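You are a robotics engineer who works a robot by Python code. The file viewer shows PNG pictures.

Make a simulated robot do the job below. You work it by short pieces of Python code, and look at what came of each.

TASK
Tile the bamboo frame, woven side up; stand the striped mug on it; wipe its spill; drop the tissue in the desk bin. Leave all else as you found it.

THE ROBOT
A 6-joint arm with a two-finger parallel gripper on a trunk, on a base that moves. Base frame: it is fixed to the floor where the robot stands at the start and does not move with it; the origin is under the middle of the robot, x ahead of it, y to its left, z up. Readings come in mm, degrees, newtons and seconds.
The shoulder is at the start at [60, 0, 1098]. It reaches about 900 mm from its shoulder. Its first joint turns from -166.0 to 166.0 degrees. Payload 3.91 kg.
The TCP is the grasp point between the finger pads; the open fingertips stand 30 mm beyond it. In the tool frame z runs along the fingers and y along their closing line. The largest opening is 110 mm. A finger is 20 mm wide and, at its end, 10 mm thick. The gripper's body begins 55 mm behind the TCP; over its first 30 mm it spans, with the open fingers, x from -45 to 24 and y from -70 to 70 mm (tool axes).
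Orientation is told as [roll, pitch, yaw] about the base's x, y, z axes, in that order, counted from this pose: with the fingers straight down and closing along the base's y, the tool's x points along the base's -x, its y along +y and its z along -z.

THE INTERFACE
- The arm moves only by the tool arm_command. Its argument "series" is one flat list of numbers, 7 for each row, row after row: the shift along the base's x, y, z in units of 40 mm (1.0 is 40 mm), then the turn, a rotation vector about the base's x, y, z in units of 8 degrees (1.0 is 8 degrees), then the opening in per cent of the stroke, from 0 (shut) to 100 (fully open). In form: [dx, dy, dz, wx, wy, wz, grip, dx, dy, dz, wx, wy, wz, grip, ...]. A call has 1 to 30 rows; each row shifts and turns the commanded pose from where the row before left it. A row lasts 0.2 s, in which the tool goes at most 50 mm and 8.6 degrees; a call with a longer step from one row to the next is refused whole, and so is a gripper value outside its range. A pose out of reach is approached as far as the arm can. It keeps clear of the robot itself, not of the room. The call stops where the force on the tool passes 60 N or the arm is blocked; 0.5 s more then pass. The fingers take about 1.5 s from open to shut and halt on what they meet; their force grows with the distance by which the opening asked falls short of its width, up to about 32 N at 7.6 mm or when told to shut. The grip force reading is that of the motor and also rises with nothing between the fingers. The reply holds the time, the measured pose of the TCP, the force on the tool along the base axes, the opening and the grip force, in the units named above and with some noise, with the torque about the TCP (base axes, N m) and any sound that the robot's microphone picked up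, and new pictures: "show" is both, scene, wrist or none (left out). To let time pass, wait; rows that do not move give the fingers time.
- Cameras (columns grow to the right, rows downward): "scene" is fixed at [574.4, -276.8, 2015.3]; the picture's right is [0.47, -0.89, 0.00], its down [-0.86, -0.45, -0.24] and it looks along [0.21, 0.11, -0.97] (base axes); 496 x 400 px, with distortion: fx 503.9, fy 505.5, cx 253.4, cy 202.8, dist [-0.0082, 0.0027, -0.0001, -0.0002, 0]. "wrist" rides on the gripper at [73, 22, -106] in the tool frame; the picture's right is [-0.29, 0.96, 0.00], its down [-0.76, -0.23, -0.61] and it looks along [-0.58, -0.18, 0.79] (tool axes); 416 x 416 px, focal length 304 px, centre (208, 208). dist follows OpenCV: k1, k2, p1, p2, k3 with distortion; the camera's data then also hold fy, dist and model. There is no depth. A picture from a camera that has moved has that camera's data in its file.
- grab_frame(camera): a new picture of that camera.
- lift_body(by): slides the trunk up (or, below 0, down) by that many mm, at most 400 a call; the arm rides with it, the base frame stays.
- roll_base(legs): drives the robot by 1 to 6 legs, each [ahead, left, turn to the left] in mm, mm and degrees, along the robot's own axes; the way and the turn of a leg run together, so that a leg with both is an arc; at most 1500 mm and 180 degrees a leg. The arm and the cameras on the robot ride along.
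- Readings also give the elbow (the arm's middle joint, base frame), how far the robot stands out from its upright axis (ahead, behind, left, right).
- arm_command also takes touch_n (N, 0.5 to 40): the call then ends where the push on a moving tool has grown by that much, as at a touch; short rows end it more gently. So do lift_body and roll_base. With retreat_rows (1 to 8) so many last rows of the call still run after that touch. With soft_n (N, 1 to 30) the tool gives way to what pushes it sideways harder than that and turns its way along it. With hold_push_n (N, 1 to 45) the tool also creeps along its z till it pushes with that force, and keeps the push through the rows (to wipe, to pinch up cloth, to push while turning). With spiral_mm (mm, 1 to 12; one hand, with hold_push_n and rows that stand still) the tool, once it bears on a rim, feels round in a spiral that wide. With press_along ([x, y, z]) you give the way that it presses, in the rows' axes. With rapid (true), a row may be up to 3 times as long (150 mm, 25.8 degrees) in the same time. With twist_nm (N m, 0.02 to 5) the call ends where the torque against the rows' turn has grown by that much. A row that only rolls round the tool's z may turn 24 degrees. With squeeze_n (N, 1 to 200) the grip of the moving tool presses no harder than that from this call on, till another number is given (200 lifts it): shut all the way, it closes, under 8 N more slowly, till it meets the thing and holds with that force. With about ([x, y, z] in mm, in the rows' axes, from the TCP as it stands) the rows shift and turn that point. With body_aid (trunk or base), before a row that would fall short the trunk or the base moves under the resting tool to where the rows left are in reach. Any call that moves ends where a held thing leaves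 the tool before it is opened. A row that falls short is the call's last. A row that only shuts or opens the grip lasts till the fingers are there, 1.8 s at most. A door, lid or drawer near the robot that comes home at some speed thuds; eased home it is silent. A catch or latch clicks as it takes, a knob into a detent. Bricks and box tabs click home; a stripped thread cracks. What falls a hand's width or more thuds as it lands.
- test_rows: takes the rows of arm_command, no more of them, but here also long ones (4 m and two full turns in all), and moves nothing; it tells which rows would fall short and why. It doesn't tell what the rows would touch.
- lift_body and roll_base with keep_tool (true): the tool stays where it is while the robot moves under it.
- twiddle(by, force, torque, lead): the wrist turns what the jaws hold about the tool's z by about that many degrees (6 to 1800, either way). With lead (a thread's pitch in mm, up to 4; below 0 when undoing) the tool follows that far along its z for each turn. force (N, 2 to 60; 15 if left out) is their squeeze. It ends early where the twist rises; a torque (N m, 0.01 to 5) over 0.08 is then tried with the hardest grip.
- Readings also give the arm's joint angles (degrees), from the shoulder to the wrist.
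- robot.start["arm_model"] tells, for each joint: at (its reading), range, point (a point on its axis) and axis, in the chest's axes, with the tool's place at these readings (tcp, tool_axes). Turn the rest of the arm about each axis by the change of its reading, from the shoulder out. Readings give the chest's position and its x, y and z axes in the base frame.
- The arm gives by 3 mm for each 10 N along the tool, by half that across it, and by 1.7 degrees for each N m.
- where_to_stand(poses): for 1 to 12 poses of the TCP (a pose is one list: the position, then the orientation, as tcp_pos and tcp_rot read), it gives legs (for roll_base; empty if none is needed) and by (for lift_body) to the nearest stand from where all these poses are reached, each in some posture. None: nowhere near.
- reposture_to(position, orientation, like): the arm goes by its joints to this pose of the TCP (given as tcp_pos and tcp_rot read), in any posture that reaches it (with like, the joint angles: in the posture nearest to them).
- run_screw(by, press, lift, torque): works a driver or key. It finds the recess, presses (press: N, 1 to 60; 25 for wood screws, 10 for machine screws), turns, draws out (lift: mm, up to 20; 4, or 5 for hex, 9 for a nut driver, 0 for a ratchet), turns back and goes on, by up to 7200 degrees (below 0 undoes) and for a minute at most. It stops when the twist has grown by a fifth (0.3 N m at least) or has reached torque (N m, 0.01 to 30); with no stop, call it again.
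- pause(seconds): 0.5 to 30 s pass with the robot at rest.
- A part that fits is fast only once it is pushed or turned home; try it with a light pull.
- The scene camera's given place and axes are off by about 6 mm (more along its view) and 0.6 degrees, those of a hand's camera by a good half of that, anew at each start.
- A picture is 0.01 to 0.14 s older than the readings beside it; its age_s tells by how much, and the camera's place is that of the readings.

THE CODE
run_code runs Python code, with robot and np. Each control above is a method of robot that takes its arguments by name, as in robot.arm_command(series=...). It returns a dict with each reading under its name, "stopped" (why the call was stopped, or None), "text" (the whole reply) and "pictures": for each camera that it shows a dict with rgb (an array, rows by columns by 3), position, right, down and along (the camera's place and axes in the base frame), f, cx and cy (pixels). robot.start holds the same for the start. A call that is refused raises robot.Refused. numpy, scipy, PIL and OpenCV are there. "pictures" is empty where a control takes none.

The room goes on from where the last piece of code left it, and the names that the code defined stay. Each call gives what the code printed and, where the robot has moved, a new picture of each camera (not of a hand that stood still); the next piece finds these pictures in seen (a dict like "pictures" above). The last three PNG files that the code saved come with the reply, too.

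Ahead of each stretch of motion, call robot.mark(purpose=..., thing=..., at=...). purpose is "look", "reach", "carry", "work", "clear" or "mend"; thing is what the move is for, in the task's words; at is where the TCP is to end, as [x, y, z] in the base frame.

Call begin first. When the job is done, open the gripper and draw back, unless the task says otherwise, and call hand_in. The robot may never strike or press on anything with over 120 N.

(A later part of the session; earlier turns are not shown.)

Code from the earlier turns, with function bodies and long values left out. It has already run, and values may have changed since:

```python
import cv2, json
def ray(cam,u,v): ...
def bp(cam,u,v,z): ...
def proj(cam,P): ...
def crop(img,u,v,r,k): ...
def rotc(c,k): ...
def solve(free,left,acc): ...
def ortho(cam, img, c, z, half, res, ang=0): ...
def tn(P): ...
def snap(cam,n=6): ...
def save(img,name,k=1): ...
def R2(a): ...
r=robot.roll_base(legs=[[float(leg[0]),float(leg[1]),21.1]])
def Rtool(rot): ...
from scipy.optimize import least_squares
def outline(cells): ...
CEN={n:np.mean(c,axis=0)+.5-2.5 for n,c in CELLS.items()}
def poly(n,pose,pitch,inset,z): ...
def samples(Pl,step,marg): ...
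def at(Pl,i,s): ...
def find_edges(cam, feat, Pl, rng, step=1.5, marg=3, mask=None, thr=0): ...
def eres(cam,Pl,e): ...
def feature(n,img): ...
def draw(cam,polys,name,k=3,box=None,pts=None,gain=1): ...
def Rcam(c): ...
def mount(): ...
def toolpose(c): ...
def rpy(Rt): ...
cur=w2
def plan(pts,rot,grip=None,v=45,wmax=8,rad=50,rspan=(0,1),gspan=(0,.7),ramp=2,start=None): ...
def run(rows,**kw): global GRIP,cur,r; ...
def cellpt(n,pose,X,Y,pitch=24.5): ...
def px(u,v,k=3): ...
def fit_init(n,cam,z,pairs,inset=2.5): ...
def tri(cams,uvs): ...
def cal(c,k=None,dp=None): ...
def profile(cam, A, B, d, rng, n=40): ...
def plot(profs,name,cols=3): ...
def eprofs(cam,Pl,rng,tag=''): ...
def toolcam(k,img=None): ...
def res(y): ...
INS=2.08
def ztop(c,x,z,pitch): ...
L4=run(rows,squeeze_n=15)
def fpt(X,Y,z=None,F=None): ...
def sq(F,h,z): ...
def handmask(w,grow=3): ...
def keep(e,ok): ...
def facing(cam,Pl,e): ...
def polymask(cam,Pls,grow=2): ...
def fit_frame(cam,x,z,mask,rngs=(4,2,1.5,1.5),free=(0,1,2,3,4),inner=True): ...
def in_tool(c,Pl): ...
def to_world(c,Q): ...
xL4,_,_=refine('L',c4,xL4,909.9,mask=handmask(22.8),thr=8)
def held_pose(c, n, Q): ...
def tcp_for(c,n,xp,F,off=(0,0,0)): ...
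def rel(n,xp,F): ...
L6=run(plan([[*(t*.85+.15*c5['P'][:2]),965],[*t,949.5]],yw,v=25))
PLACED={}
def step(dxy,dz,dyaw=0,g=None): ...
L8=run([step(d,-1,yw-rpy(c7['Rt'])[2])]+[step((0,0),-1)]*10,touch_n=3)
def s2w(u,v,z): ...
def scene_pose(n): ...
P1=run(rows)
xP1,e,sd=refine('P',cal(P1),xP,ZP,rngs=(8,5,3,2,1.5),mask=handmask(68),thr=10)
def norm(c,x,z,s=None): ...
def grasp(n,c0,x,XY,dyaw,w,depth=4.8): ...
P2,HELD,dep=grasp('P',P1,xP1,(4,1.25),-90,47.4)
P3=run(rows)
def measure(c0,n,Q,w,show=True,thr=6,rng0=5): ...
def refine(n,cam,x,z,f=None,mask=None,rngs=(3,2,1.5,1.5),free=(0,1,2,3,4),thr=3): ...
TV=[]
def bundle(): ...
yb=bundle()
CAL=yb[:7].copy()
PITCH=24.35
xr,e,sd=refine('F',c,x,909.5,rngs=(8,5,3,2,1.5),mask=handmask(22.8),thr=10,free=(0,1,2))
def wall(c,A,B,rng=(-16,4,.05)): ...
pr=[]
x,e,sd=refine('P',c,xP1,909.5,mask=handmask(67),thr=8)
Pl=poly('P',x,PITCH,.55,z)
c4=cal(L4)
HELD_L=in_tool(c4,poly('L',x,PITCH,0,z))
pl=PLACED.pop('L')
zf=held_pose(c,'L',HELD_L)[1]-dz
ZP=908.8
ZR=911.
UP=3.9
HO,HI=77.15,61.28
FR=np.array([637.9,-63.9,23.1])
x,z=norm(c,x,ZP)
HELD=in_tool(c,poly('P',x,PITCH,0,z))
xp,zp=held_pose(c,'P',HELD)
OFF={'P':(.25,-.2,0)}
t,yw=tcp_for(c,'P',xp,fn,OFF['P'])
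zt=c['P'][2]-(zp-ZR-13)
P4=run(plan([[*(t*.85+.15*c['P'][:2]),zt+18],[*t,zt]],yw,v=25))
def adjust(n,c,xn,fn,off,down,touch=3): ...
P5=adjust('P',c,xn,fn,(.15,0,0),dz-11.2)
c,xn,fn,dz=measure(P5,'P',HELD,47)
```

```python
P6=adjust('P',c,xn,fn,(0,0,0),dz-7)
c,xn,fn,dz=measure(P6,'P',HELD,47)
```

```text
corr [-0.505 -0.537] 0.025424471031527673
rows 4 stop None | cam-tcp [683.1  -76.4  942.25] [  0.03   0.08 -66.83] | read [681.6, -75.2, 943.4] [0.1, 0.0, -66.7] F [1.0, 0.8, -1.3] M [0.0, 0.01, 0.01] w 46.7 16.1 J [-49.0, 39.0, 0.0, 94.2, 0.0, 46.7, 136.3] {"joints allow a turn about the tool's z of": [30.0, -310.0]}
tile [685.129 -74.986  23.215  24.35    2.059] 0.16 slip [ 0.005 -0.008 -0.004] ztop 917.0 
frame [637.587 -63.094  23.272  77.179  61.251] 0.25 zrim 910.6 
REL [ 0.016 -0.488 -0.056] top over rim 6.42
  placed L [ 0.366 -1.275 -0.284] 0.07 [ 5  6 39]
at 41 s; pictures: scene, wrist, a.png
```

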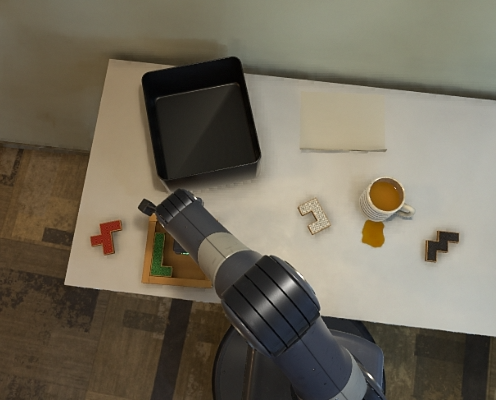

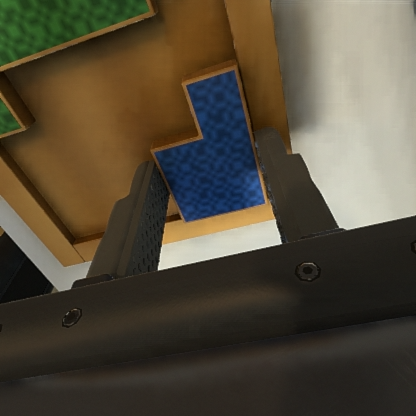

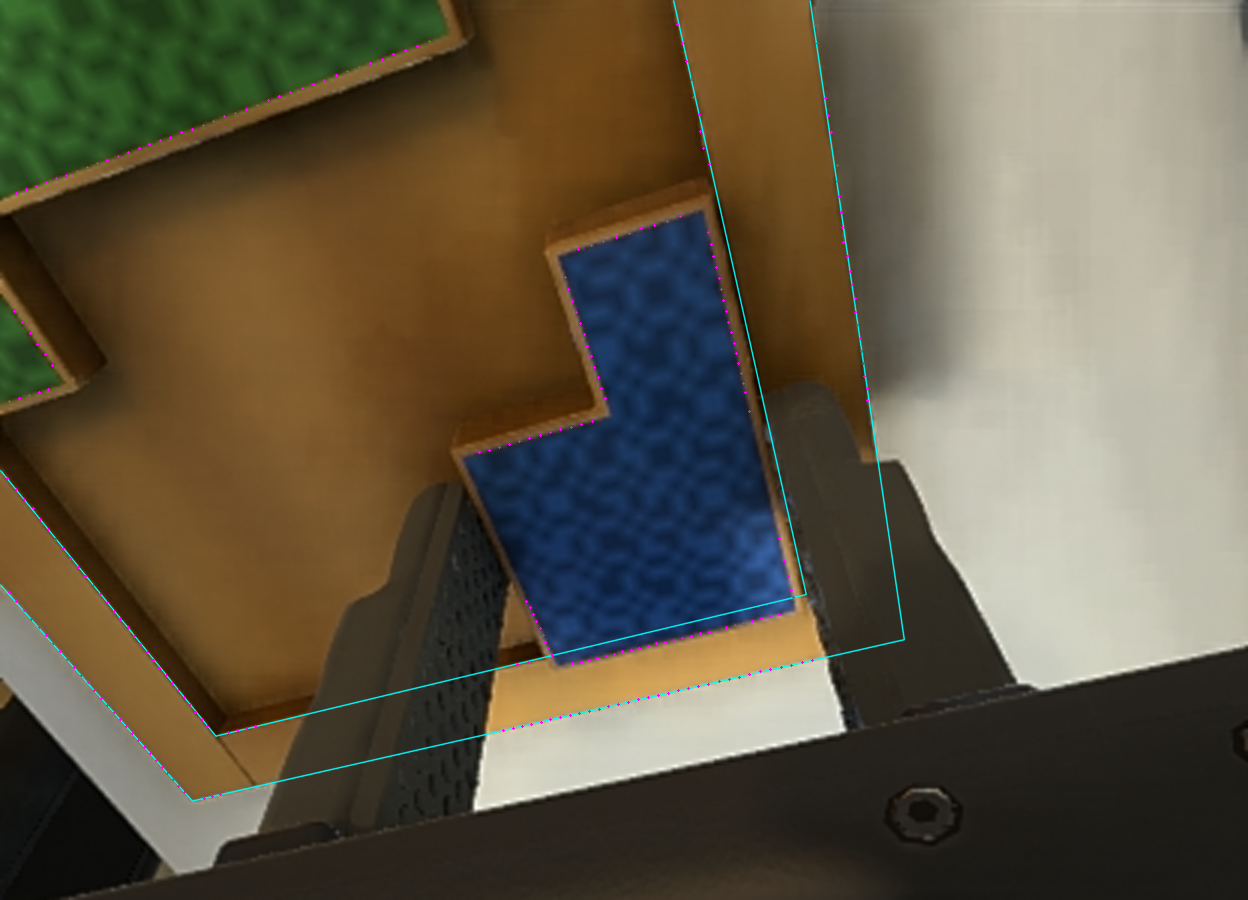

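```python
t,yw=tcp_for(c,'P',xn,fn,(.35,-.45,0));d=t-c['P'][:2]
P7=run([step(d,-.9)])
P,_=toolpose(cur)
robot.mark(purpose='clear',thing='blue P tile',at=[P[0],P[1],960])
P8=run([step((0,0),0,0,54)])
PLACED['P']=np.array([.35,-.45,0])
xU=scene_pose('U');gU=cellpt('U',xU,1.5,.95,PITCH);print(xU,gU)
robot.mark(purpose='reach',thing='white U tile',at=[*gU,934])
rows=plan([[P[0],P[1],1005],[gU[0]-12,gU[1]+12,1005],[*gU,958]],xU[2]-90,grip=84,rad=45,v=40,rspan=(.15,.9),gspan=(.1,.7))
print(robot.test_rows(series=rows.ravel().tolist())['text'])
U1=run(rows)
xU1,e,sd=refine('U',cal(U1),xU,ZP,rngs=(8,5,3,2,1.5),mask=handmask(92),thr=10);print(xU1,sd)
draw(cal(U1),[poly('U',xU1,xU1[3],xU1[4],ZP)],'a.png',5,(90,30,330,230),pts=e['q']);
save(P8['img'][:300],'b.png',3)
```

```text
rows 1 stop None | cam-tcp [682.59 -76.19 941.55] [  0.16   0.19 -66.8 ] | read [681.7, -76.0, 942.1] [0.1, 0.0, -66.7] F [-0.1, -1.1, 0.2] M [0.02, 0.0, 0.0] w 46.7 16.0 J [-49.0, 39.0, 0.0, 94.3, 0.0, 46.6, 136.3] {"joints allow a turn about the tool's z of": [30.0, -310.0]}
rows 1 stop None | cam-tcp [683.02 -76.04 941.39] [  0.2    0.14 -66.78] | read [682.0, -75.9, 941.9] [0.1, 0.0, -66.7] F [-0.8, 0.2, 2.0] M [0.04, -0.02, -0.03] w 59.9 0.1 J [-49.0, 39.1, 0.0, 94.2, -0.1, 46.6, 136.4] {'mean force': [-0.4, 0.16, 1.38], "joints allow a turn about the tool's z of": [30.0, -310.0]}
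[ 844.166 -292.354   54.215   24.35     2.08 ] [ 843.179 -291.642]
every row is in reach
rows 11 stop None | cam-tcp [ 843.42 -290.46  956.69] [ -0.29  -0.34 -35.97] | read [842.9, -290.8, 958.1] [-0.3, -0.3, -35.8] F [0.2, -1.1, 0.2] M [-0.01, -0.01, -0.01] w 93.0 0.0 J [-11.0, 29.9, 0.0, 107.0, -0.6, 43.3, 67.9] {"joints allow a turn about the tool's z of": [100.0, -240.0]}
[ 848.413 -292.147   54.343   24.117    1.987] 0.19504099104753006
at 45 s; pictures: scene, wrist, a.png, b.png
```

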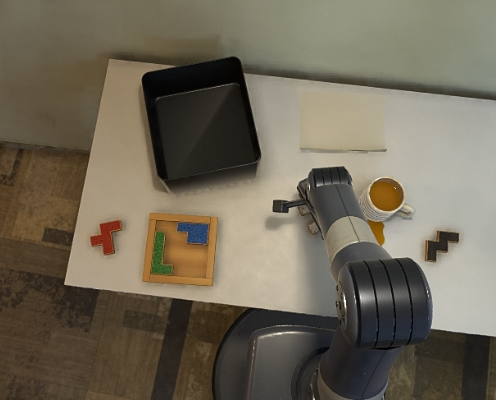

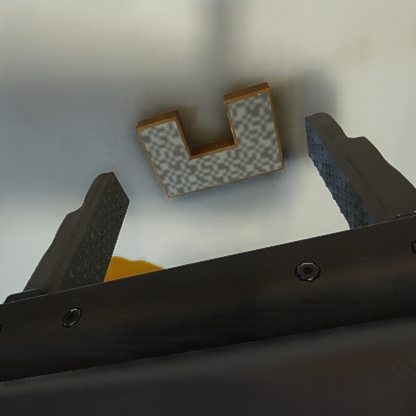

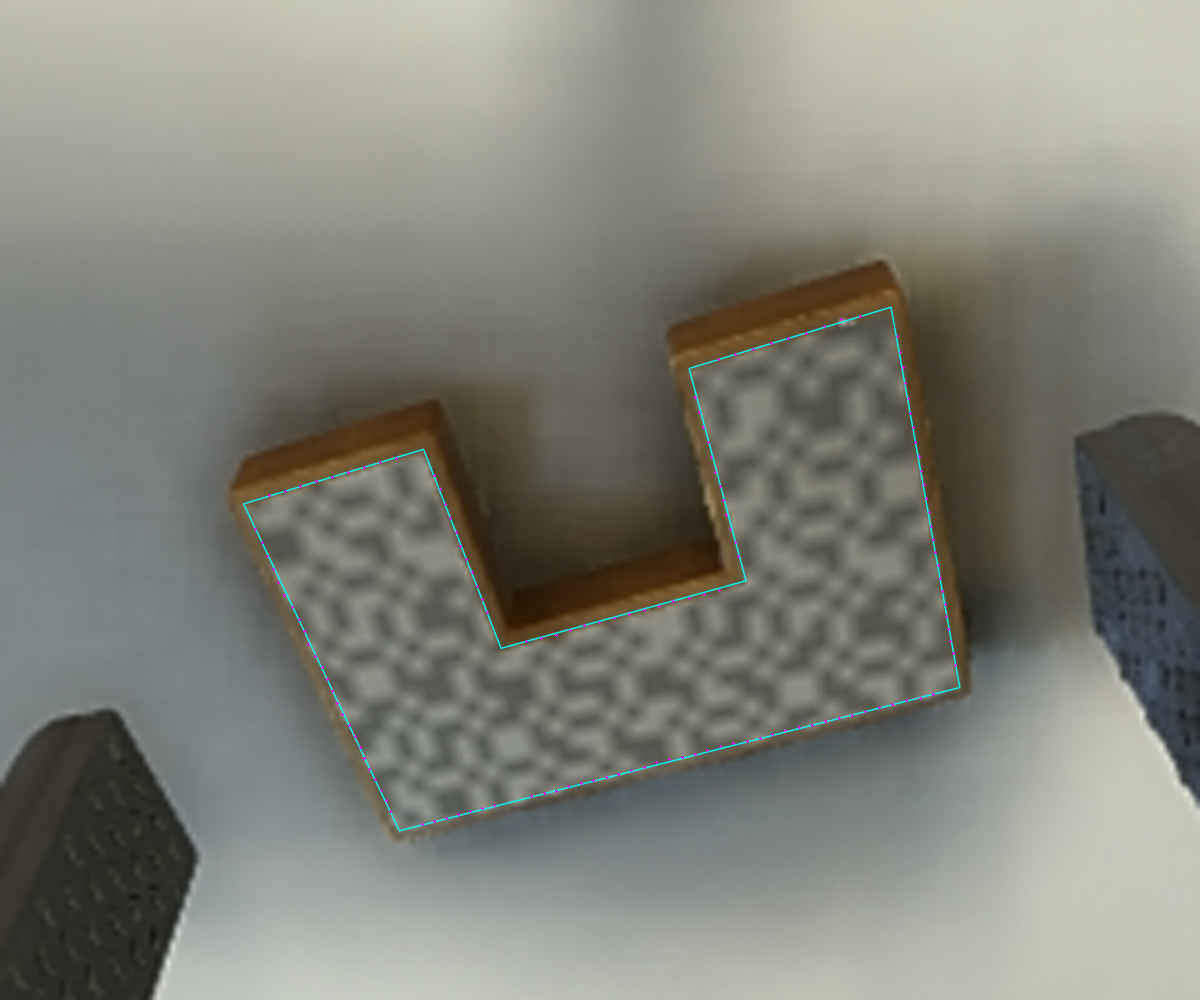

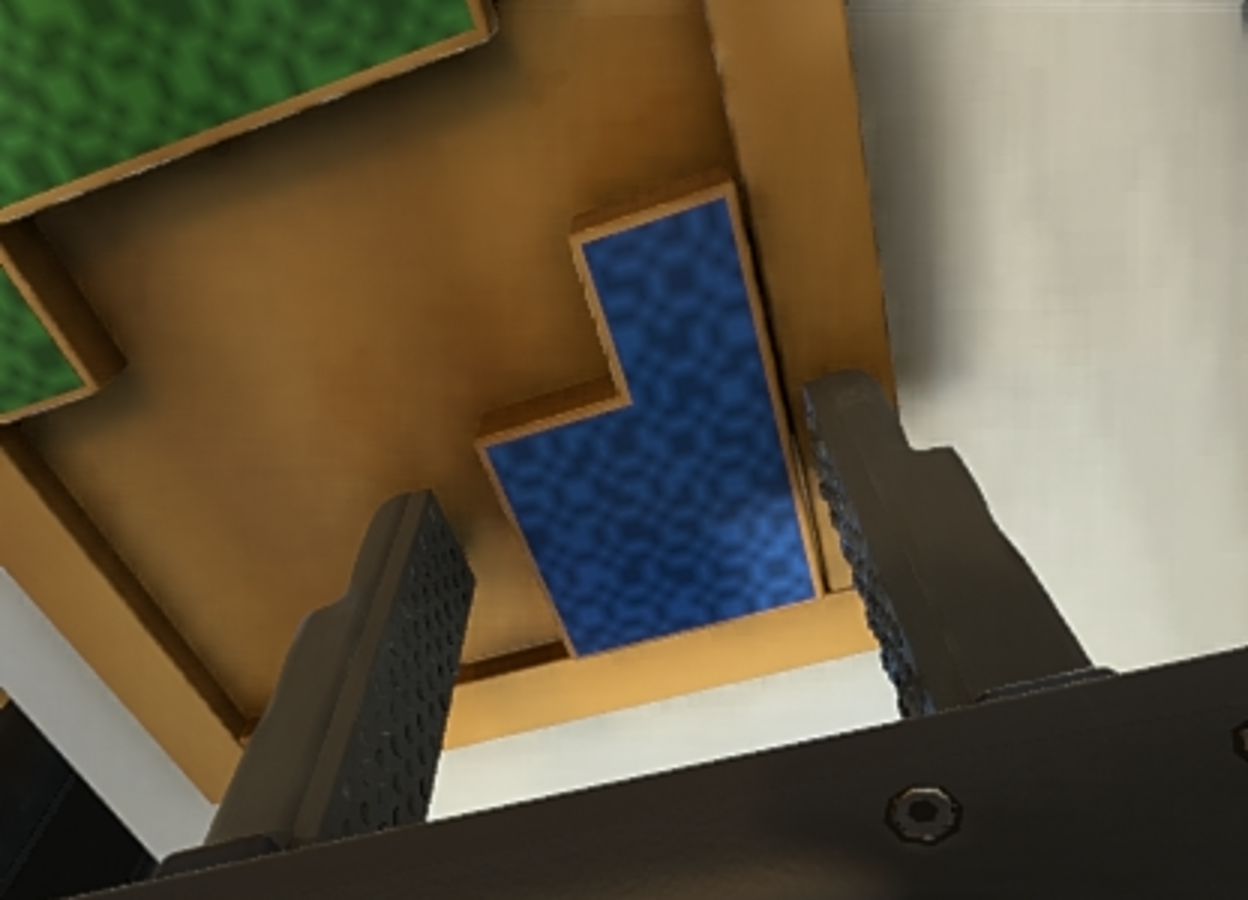

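```python
def survey(c0,w,F0=None,name=None,thr=6):
    c=cal(c0);m0=handmask(w);xf=np.r_[FR if F0 is None else F0,HO,HI]
    for rngs in((7,4,3,2),(2,1.5,1.2)):
        pm=[poly(k,np.r_[fpt(*(CEN[k]*PITCH+v[:2]),F=xf),xf[2]+v[2]],PITCH,0,ZR+dz) for k,v in PLACED.items() for dz in(0,5)]
        xf,eo,ei,sd2=fit_frame(c,xf,ZR,m0|polymask(c,pm,2),rngs=rngs)
    fn,zf=norm(c,xf,ZR,(HO+HI)/(xf[3]+xf[4]));print('frame',fn,round(sd2,2),round(zf,2),'tips over rim',round(c['P'][2]-30-zf,2));pts=[eo['q'],ei['q']]
    for k,v in PLACED.items():
        x0=np.r_[fpt(*(CEN[k]*PITCH+v[:2]),F=fn),fn[2]+v[2],PITCH,INS]
        xk,ek,sk=refine(k,c,x0,zf+UP,mask=m0,thr=thr,rngs=(2,1.5,1.2),free=(0,1,2));pts.append(ek['q'])
        x2,_,_=refine(k,c,xk,zf+UP,mask=m0,thr=thr,rngs=(1.5,1.2))
        print('  placed',k,rel(k,xk,fn),round(sk,2),np.bincount(ek['i']),'top over rim',round(norm(c,x2,zf+UP)[1]-zf,1))
    if name: draw(c,[sq(xf,xf[3],ZR),sq(xf,xf[4],ZR)],name,3,(0,0,416,300),pts=np.vstack(pts))
    return fn
fn=survey(P8,60,np.r_[fpt(3.5,0),23.1]);FR=fn[:3]-[0,.6,.15]
U2,HELD,dep=grasp('U',U1,xU1,(1.5,.95),-90,72,depth=3.8)
assert 69<r['width']<74 and 2.6<dep<5.5
robot.mark(purpose='carry',thing='white U tile',at=fpt(-24.4,-37.7,946).tolist())
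c=cal(U2);xp,zp=held_pose(c,'U',HELD);P=c['P']
t,yw=tcp_for(c,'U',xp,FR);zt=P[2]-(zp-ZR-18.5);print(t,yw,zt)
U3=run(plan([[P[0],P[1],1000],[*t,1000],[*t,zt]],yw,rad=45,v=40,rspan=(.15,.85)))
c,xn,fn,dz=measure(U3,'U',HELD,71.5)
```

```text
frame [641.643 -61.681  23.781  77.073  61.357] 0.22 910.84 tips over rim 0.55
  placed L [-0.089 -1.223 -0.218] 0.07 [ 7  9 42] top over rim 3.8
  placed P [-0.736  0.103 -0.005] 0.16 [25 41  9 12 12 25] top over rim 3.4
top 907.3548177293206 grasp [ 847.919 -292.03 ]
rows 6 stop None | cam-tcp [ 847.34 -292.69  934.58] [  0.08   0.03 -35.34] | read [847.8, -293.2, 934.4] [0.0, 0.0, -35.2] F [0.7, -0.6, 1.4] M [-0.03, -0.01, 0.05] w 70.8 15.8 J [-10.2, 33.4, 0.0, 107.0, 0.0, 39.6, 66.0] {'mean force': [-0.02, -0.02, 0.27], "joints allow a turn about the tool's z of": [100.0, -240.0]}
[ 847.293 -292.696   54.535   24.35     2.026] 0.26851595916649734 top above tips 3.600333594091012
[ 634.995 -107.749] -66.23935000702716 955.899666405909
rows 12 stop None | cam-tcp [ 634.93 -106.14  955.8 ] [ -0.13  -0.15 -66.43] | read [633.4, -106.7, 955.4] [-0.3, -0.1, -66.3] F [0.1, -0.7, 0.1] M [0.0, 0.0, 0.01] w 70.8 15.6 J [-54.1, 32.8, 0.0, 102.3, 0.2, 45.1, 140.9] {"joints allow a turn about the tool's z of": [30.0, -310.0]}
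tile [ 634.769 -105.824   23.481   24.35     1.941] 0.19 slip [ 0.021 -0.234  0.046] ztop 930.5 
frame [642.791 -61.549  23.714  77.065  61.365] 0.13 zrim 910.9 
REL [-0.801  1.65  -0.233] top over rim 19.55
  placed L [-0.319 -0.697  0.016] 0.1 [ 9 12  0  0  0 16]
  placed P [-0.495  0.45   0.095] 0.14 [ 5 39  1 12 12  2]
at 51 s; pictures: scene, wrist, g.png, a.png
```

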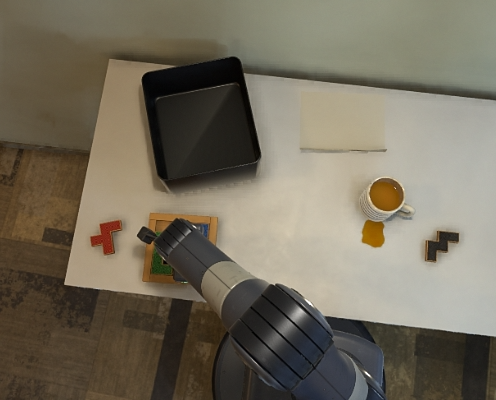

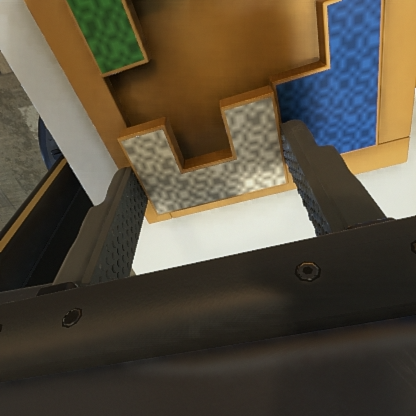

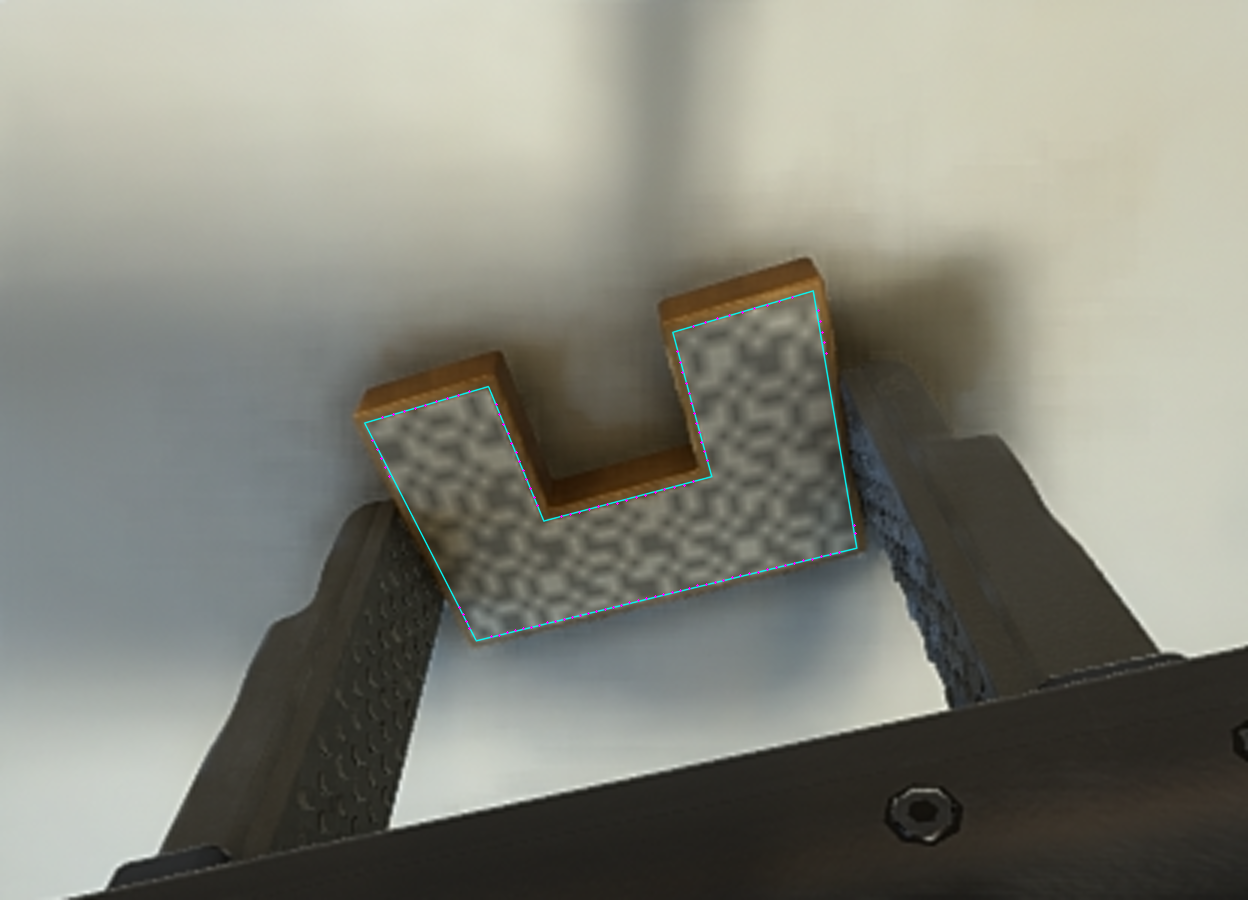

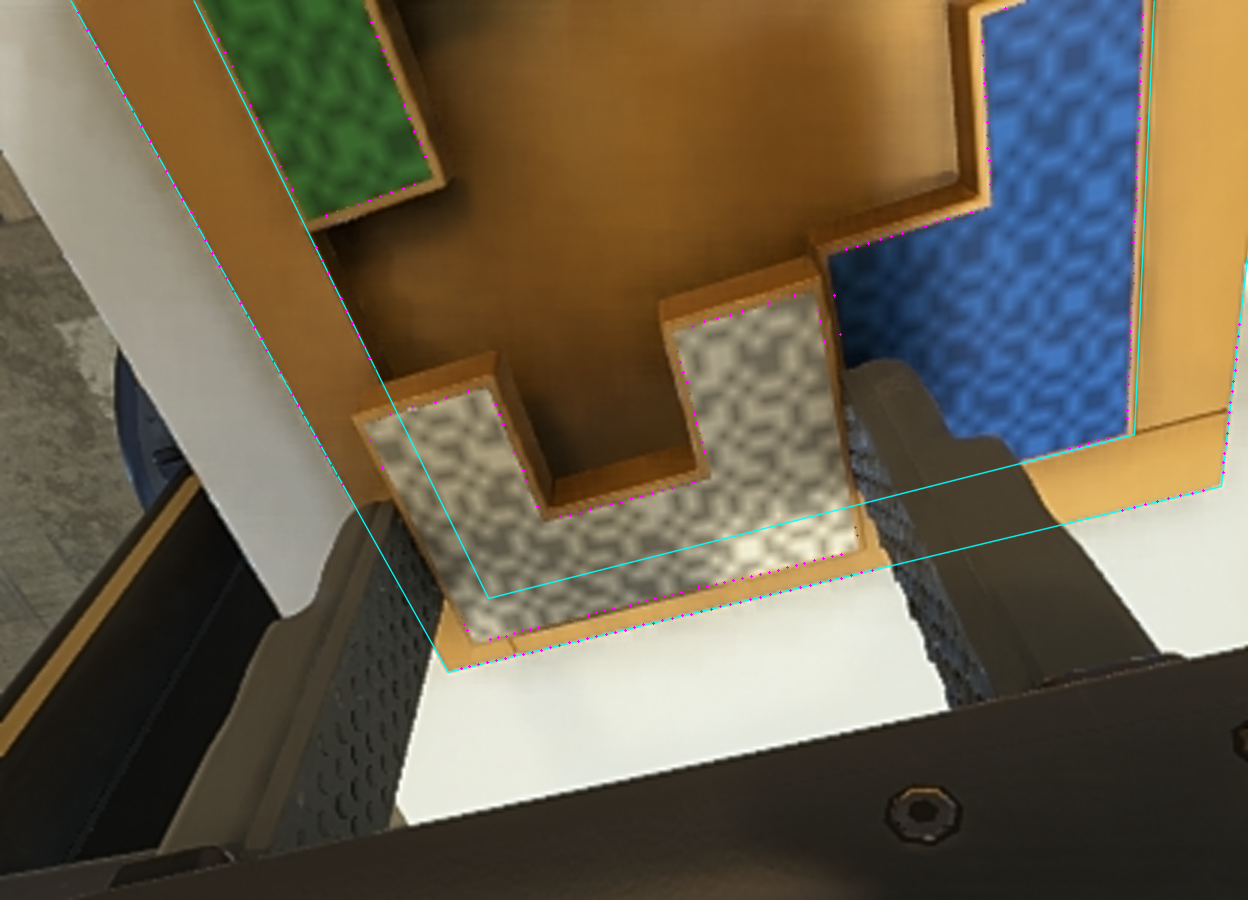

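```python
PLACED['L']=np.array([-.2,-.9,0]);PLACED['P']=np.array([-.6,.3,0.05]);FR=np.array([642.3,-61.8,23.7])
for nm,v in(('U2',U2),('U3',U3)):
    cc=cal(v);xp,zp=held_pose(cc,'U',HELD);im=cc['img'].astype(float)
    for fnm,f in(('sat',feature('U',im)),('-B',-im[...,2]),('R-B',im[...,0]-im[...,2]),('B/R',-100*im[...,2]/(im[...,0]+5))):
        x,e,sd=refine('U',cc,np.r_[xp,PITCH,INS],zp,f=f,mask=handmask(71.5,1),thr=8,rngs=(2,1.5,1.2));x,z=norm(cc,x,zp)
        print(nm,fnm,'depth',round(z-cc['P'][2]+30,2),in_tool(cc,np.r_[x[:2],z]),round(x[2]-rpy(cc['Rt'])[2],2),round(x[4],2),round(sd,2))
```

```text
U2 sat depth 3.97 [ 0.217  0.075 26.034] 89.91 2.04 0.27
U2 -B depth 4.38 [ 0.179  0.006 25.618] 89.88 2.0 0.23
U2 R-B depth 3.96 [ 0.123 -0.004 26.041] 89.87 1.97 0.14
U2 B/R depth 4.23 [ 0.117  0.026 25.766] 89.89 1.98 0.21
U3 sat depth 4.64 [ 0.385 -0.007 25.363] 89.89 1.94 0.19
U3 -B depth 4.6 [ 0.336 -0.013 25.398] 89.89 2.0 0.25
U3 R-B depth 4.41 [ 0.242 -0.055 25.589] 89.97 1.88 0.35
U3 B/R depth 4.59 [ 0.342 -0.005 25.405] 89.88 1.99 0.17
at 51 s; pictures: none, as the robot has not moved
```

```python
def feature(n,img):
    R_,G_,B_=[img[...,k].astype(float) for k in range(3)]
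    return {'F':G_,'W':R_,'P':R_,'L':R_,'U':-100*B_/(R_+5)}[n]
OFF['U']=(-.25,-.15,0)
U4=adjust('U',c,xn,fn,OFF['U'],dz-15.3)
c,xn,fn,dz=measure(U4,'U',HELD,71.5)
```

```text
corr [ 1.229 -1.426] 0.23287608909123492
rows 4 stop None | cam-tcp [ 635.97 -108.19  950.64] [ -0.22  -0.16 -66.29] | read [634.4, -109.3, 951.2] [-0.2, -0.3, -66.3] F [0.5, -0.7, -0.5] M [0.02, 0.01, -0.01] w 70.8 15.5 J [-53.8, 33.1, 0.0, 102.8, 0.1, 44.4, 140.6] {"joints allow a turn about the tool's z of": [30.0, -310.0]}
tile [ 635.794 -107.993   23.654   24.35     1.983] 0.17 slip [ 0.037 -0.27   0.073] ztop 925.2 
frame [642.058 -61.568  23.856  77.075  61.355] 0.13 zrim 908.9 
REL [-0.155 -0.965 -0.202] top over rim 16.32
  placed L [-0.29 -0.5   0.11] 0.16 [ 9 10  0  0  0 14]
  placed P [-0.376  0.515  0.065] 0.13 [ 5 38  0 12 12  1]
at 52 s; pictures: scene, wrist, a.png
```

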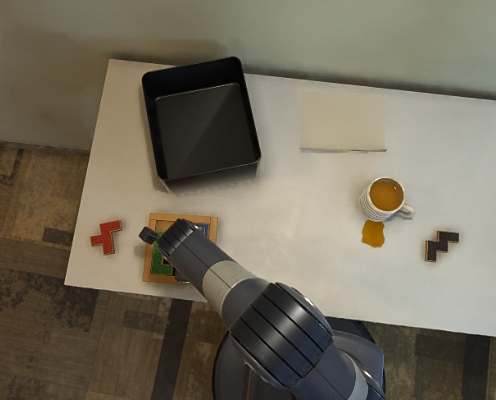

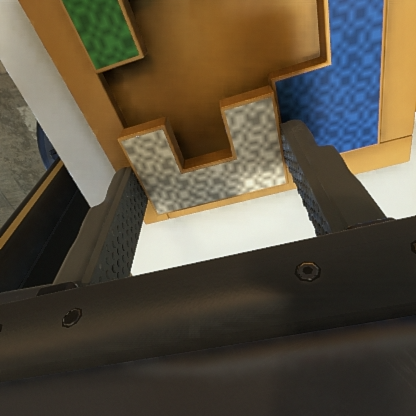

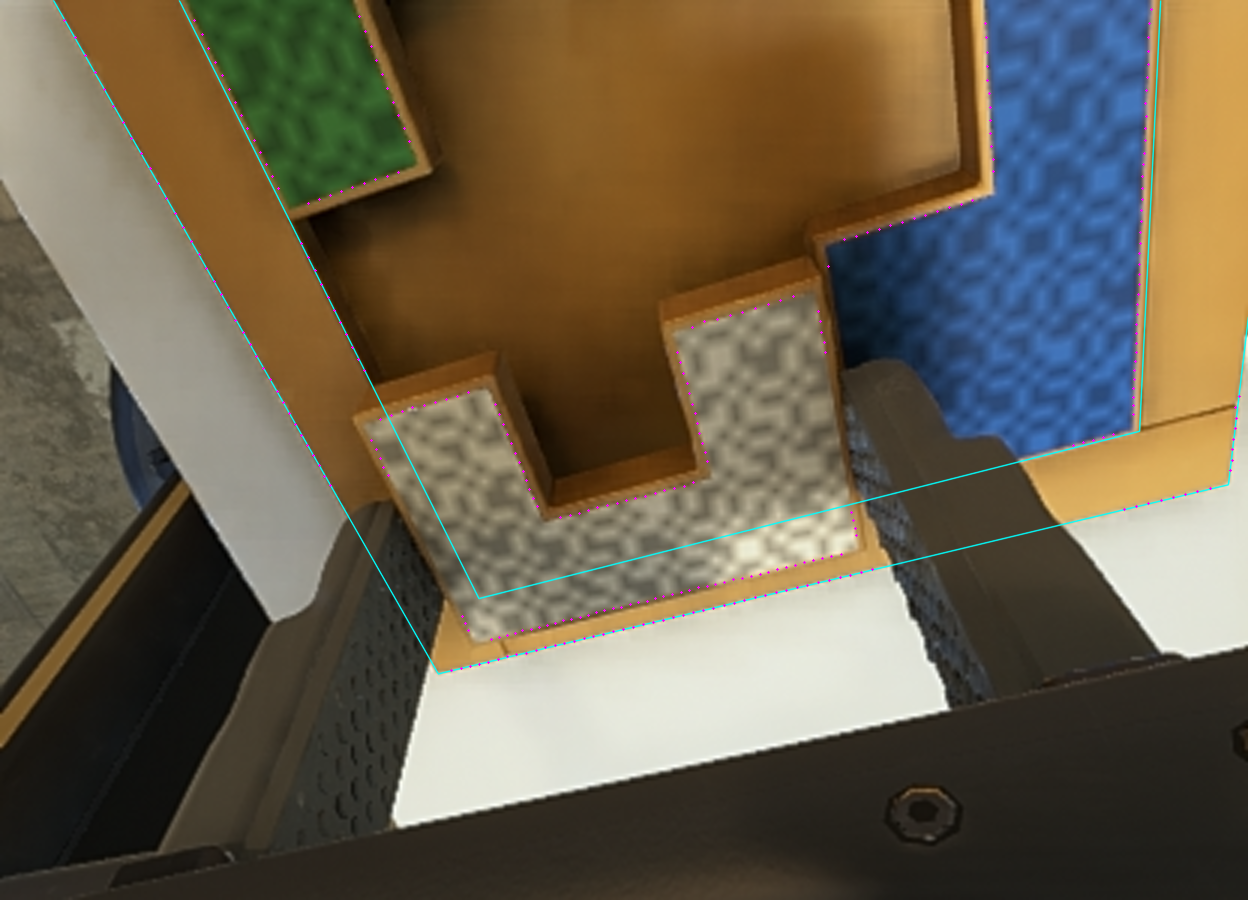

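```python
U5=adjust('U',c,xn,fn,(-.2,-.3,0),dz-11.6)
c,xn,fn,dz=measure(U5,'U',HELD,71.5)
```

```text
corr [-0.31  0.59] 0.20180418363401031
rows 4 stop None | cam-tcp [ 633.7  -107.14  946.31] [ -0.33  -0.18 -65.83] | read [632.7, -108.3, 946.6] [-0.3, -0.2, -65.8] F [0.3, 0.5, -0.6] M [0.02, 0.01, -0.01] w 70.8 15.7 J [-53.9, 33.9, 0.0, 102.8, 0.1, 43.7, 140.2] {"joints allow a turn about the tool's z of": [30.0, -310.0]}
tile [ 633.5   -106.981   24.167   24.35     1.974] 0.19 slip [ 0.053 -0.284  0.126] ztop 920.9 
frame [ -4455.348 -12182.481    181.058     95.694     42.736] nan zrim -10252.1 
REL [ -5286.505 -11940.56    -156.891] top over rim 11173.03
  placed L [-0.2 -0.9  0. ] 0.0 []
  placed P [-0.6   0.3   0.05] 0.0 []
at 53 s; pictures: scene, wrist, a.png
```

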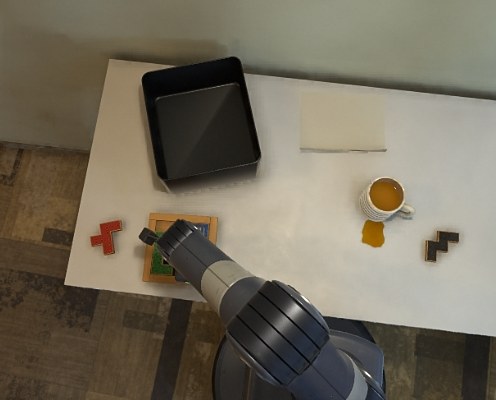

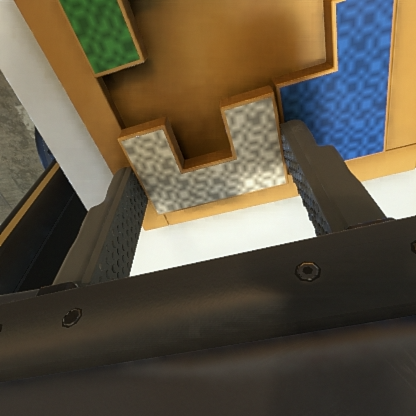

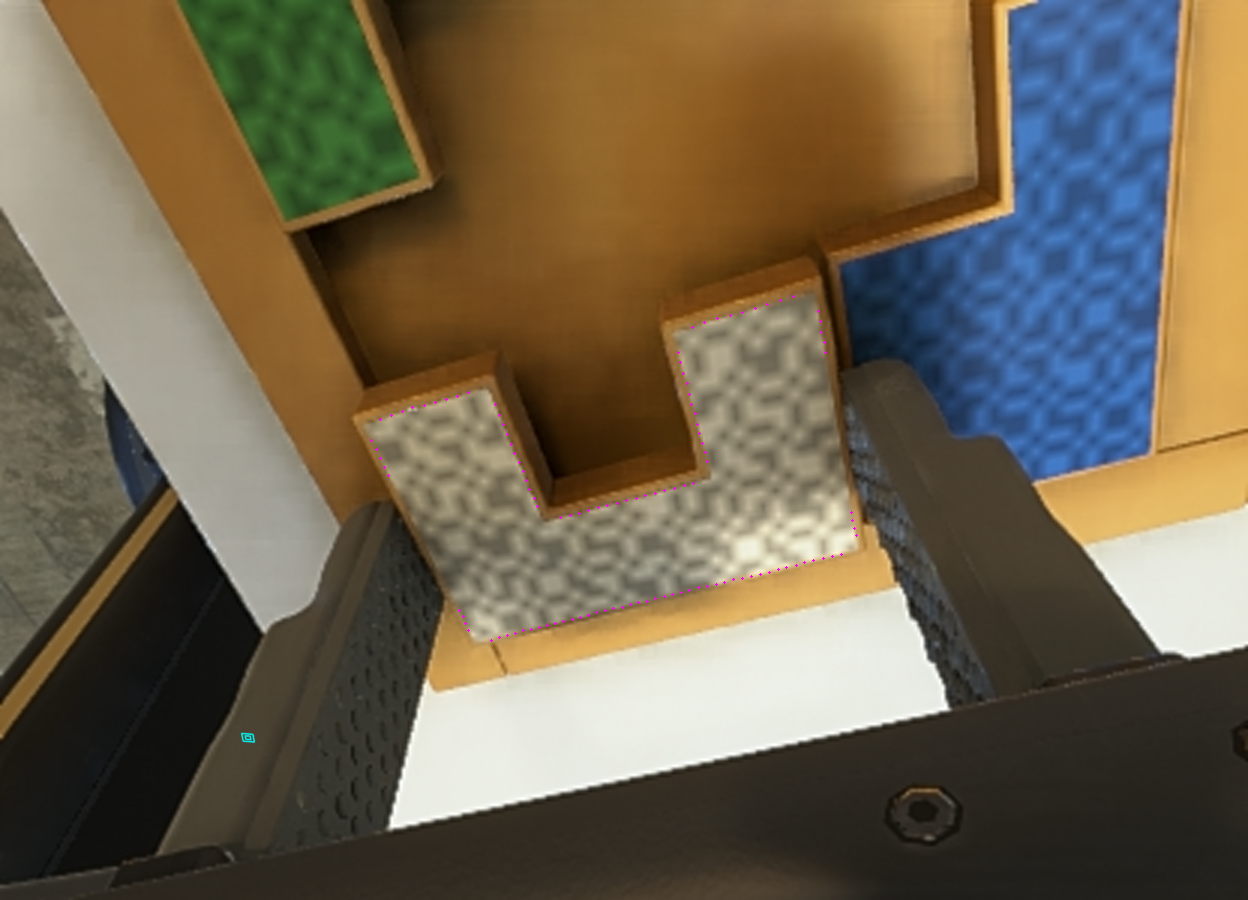

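```python
def fit_frame(cam,x,z,mask,rngs=(4,2,1.5,1.5),free=(0,1,2,3,4),inner=True):
    x=np.array(x,float);img=cam['img'];x0=x.copy()
    for rng in rngs:
        eo=find_edges(cam,img[...,2],sq(x,x[3],z),rng,step=2,mask=mask,thr=12);eo=keep(eo,facing(cam,sq(x,x[3],z),eo)<0)
        ei=find_edges(cam,img.mean(2),sq(x,x[4],z),min(rng,3),step=2,mask=mask,thr=5)
        def rr(q): return np.r_[eres(cam,sq(q,q[3],z),eo),eres(cam,sq(q,q[4],z),ei),(q-x0)/[10,10,5,3,3],np.ones(5)*(q[3]-q[4]*77.08/61.35)]
        o=least_squares(rr,x,loss='soft_l1',f_scale=.2);x=o.x
    return x,eo,ei,np.std(o.fun)
c,xn,fn,dz=measure(U5,'U',HELD,71.5,rng0=9)
```

```text
tile [ 633.5   -106.981   24.167   24.35     1.974] 0.19 slip [ 0.053 -0.284  0.126] ztop 920.9 
frame [640.619 -60.92   23.911  77.075  61.355] 0.14 zrim 910.3 
REL [-0.827 -0.262  0.256] top over rim 10.59
  placed L [-0.213 -0.713 -0.016] 0.17 [ 9 11  0  0  0 15]
  placed P [-0.562  0.343 -0.031] 0.16 [ 5 39  0 12 12  7]
at 53 s; pictures: a.png
```

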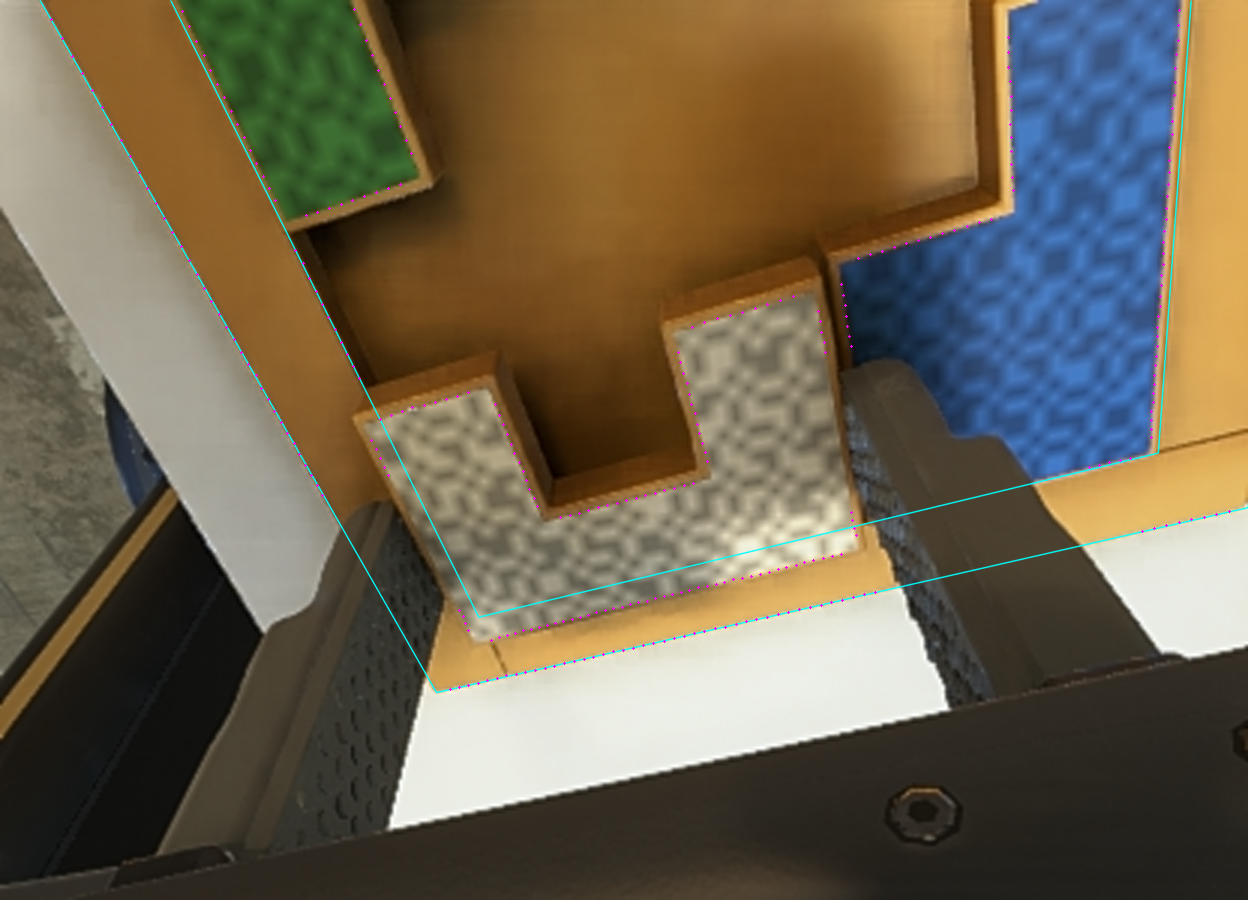

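```python
U6=adjust('U',c,xn,fn,(-.35,-.25,.1),1.0)
c,xn,fn,dz=measure(U6,'U',HELD,71.5,rng0=9)
```

```text
corr [0.431 0.204] -0.15638377644856405
rows 1 stop stopped in row 1: the force on the tool changed by as much as was asked; the commanded pose now lies on the row's line, as far along as the tool got | cam-tcp [ 635.08 -106.14  945.6 ] [ -0.09  -0.16 -65.92] | read [633.8, -106.7, 946.9] [-0.2, -0.4, -65.9] F [-0.4, -0.1, 0.4] M [0.01, -0.02, 0.0] w 70.8 15.3 J [-54.0, 34.0, 0.0, 102.7, 0.0, 43.6, 140.5] {"joints allow a turn about the tool's z of": [30.0, -310.0], 'stopped in row 1': "the force on the tool changed by as much as was asked; the commanded pose now lies on the row's line, as far along as the tool got"}
tile [ 634.975 -105.967   23.982   24.35     1.97 ] 0.18 slip [ 0.057 -0.299  0.036] ztop 920.2 
frame [642.279 -59.991  23.771  77.082  61.348] 0.12 zrim 911.0 
REL [-0.866 -0.171  0.211] top over rim 9.14
  placed L [-0.422 -1.311 -0.097] 0.1 [ 9 11  0  0  0 15]
  placed P [-1.18   0.52  -0.061] 0.25 [ 5 39  0 12 12  7]
at 54 s; pictures: scene, wrist, a.png
```

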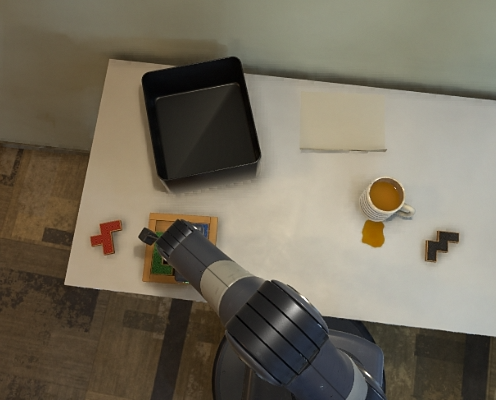

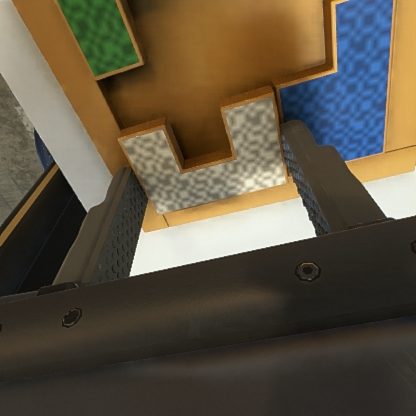

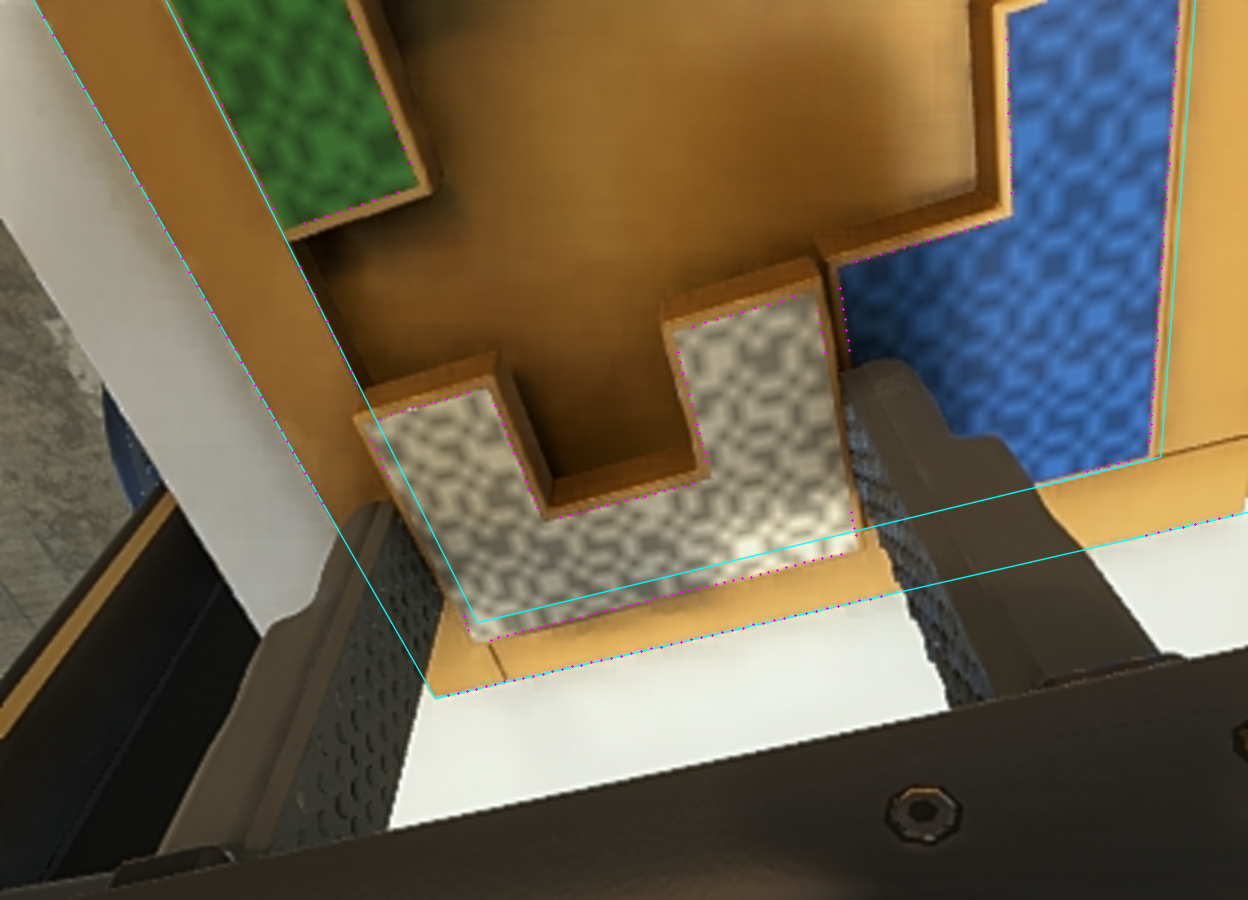

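```python
def shift(a,b,box):
    x0,y0,x1,y1=box;A=a.mean(2).astype(np.float32);B=b.mean(2).astype(np.float32)
    M=np.array([[1,0,x0],[0,1,y0]],np.float32)
    _,M=cv2.findTransformECC(A[y0:y1,x0:x1],B,M,cv2.MOTION_TRANSLATION,(3,100,1e-6),None,1)
    return M[:,2]-[x0,y0]
t=toolcam(CAL)
for nm,box,z in[('P near',(290,78,320,105),32),('P far',(345,110,378,145),32),('P tail',(345,5,385,40),32),('L',(90,15,120,55),32),('frame corner',(135,218,175,235),36),('frame corner2',(392,138,414,178),36),('U',(230,110,268,150),26),('table edge',(5,70,80,200),48)]:
    s=shift(U5['img'],U6['img'],box);q=np.array([box[0]+box[2],box[1]+box[3]])/2
    print(nm,s,(bp(t,*(q+s),z)-bp(t,*q,z))[:2])
save(np.vstack([np.hstack([v['img'][60:240,80:200],v['img'][60:240,260:416]]) for v in(U5,U6)]),'b.png',4)
```

```text
P near [-0.193  1.052] [-0.428 -0.125]
P far [-0.332  0.979] [-0.459 -0.144]
P tail [-0.42   1.111] [-0.336 -0.148]
L [-0.521  2.967] [-0.855 -0.691]
frame corner [-0.438  1.79 ] [-1.268 -0.823]
frame corner2 [-1.338  1.961] [-1.02 -0.56]
U [-0.003  0.015] [-0.007 -0.003]
table edge [-0.712  1.351] [-0.549 -0.826]
at 54 s; pictures: b.png
```

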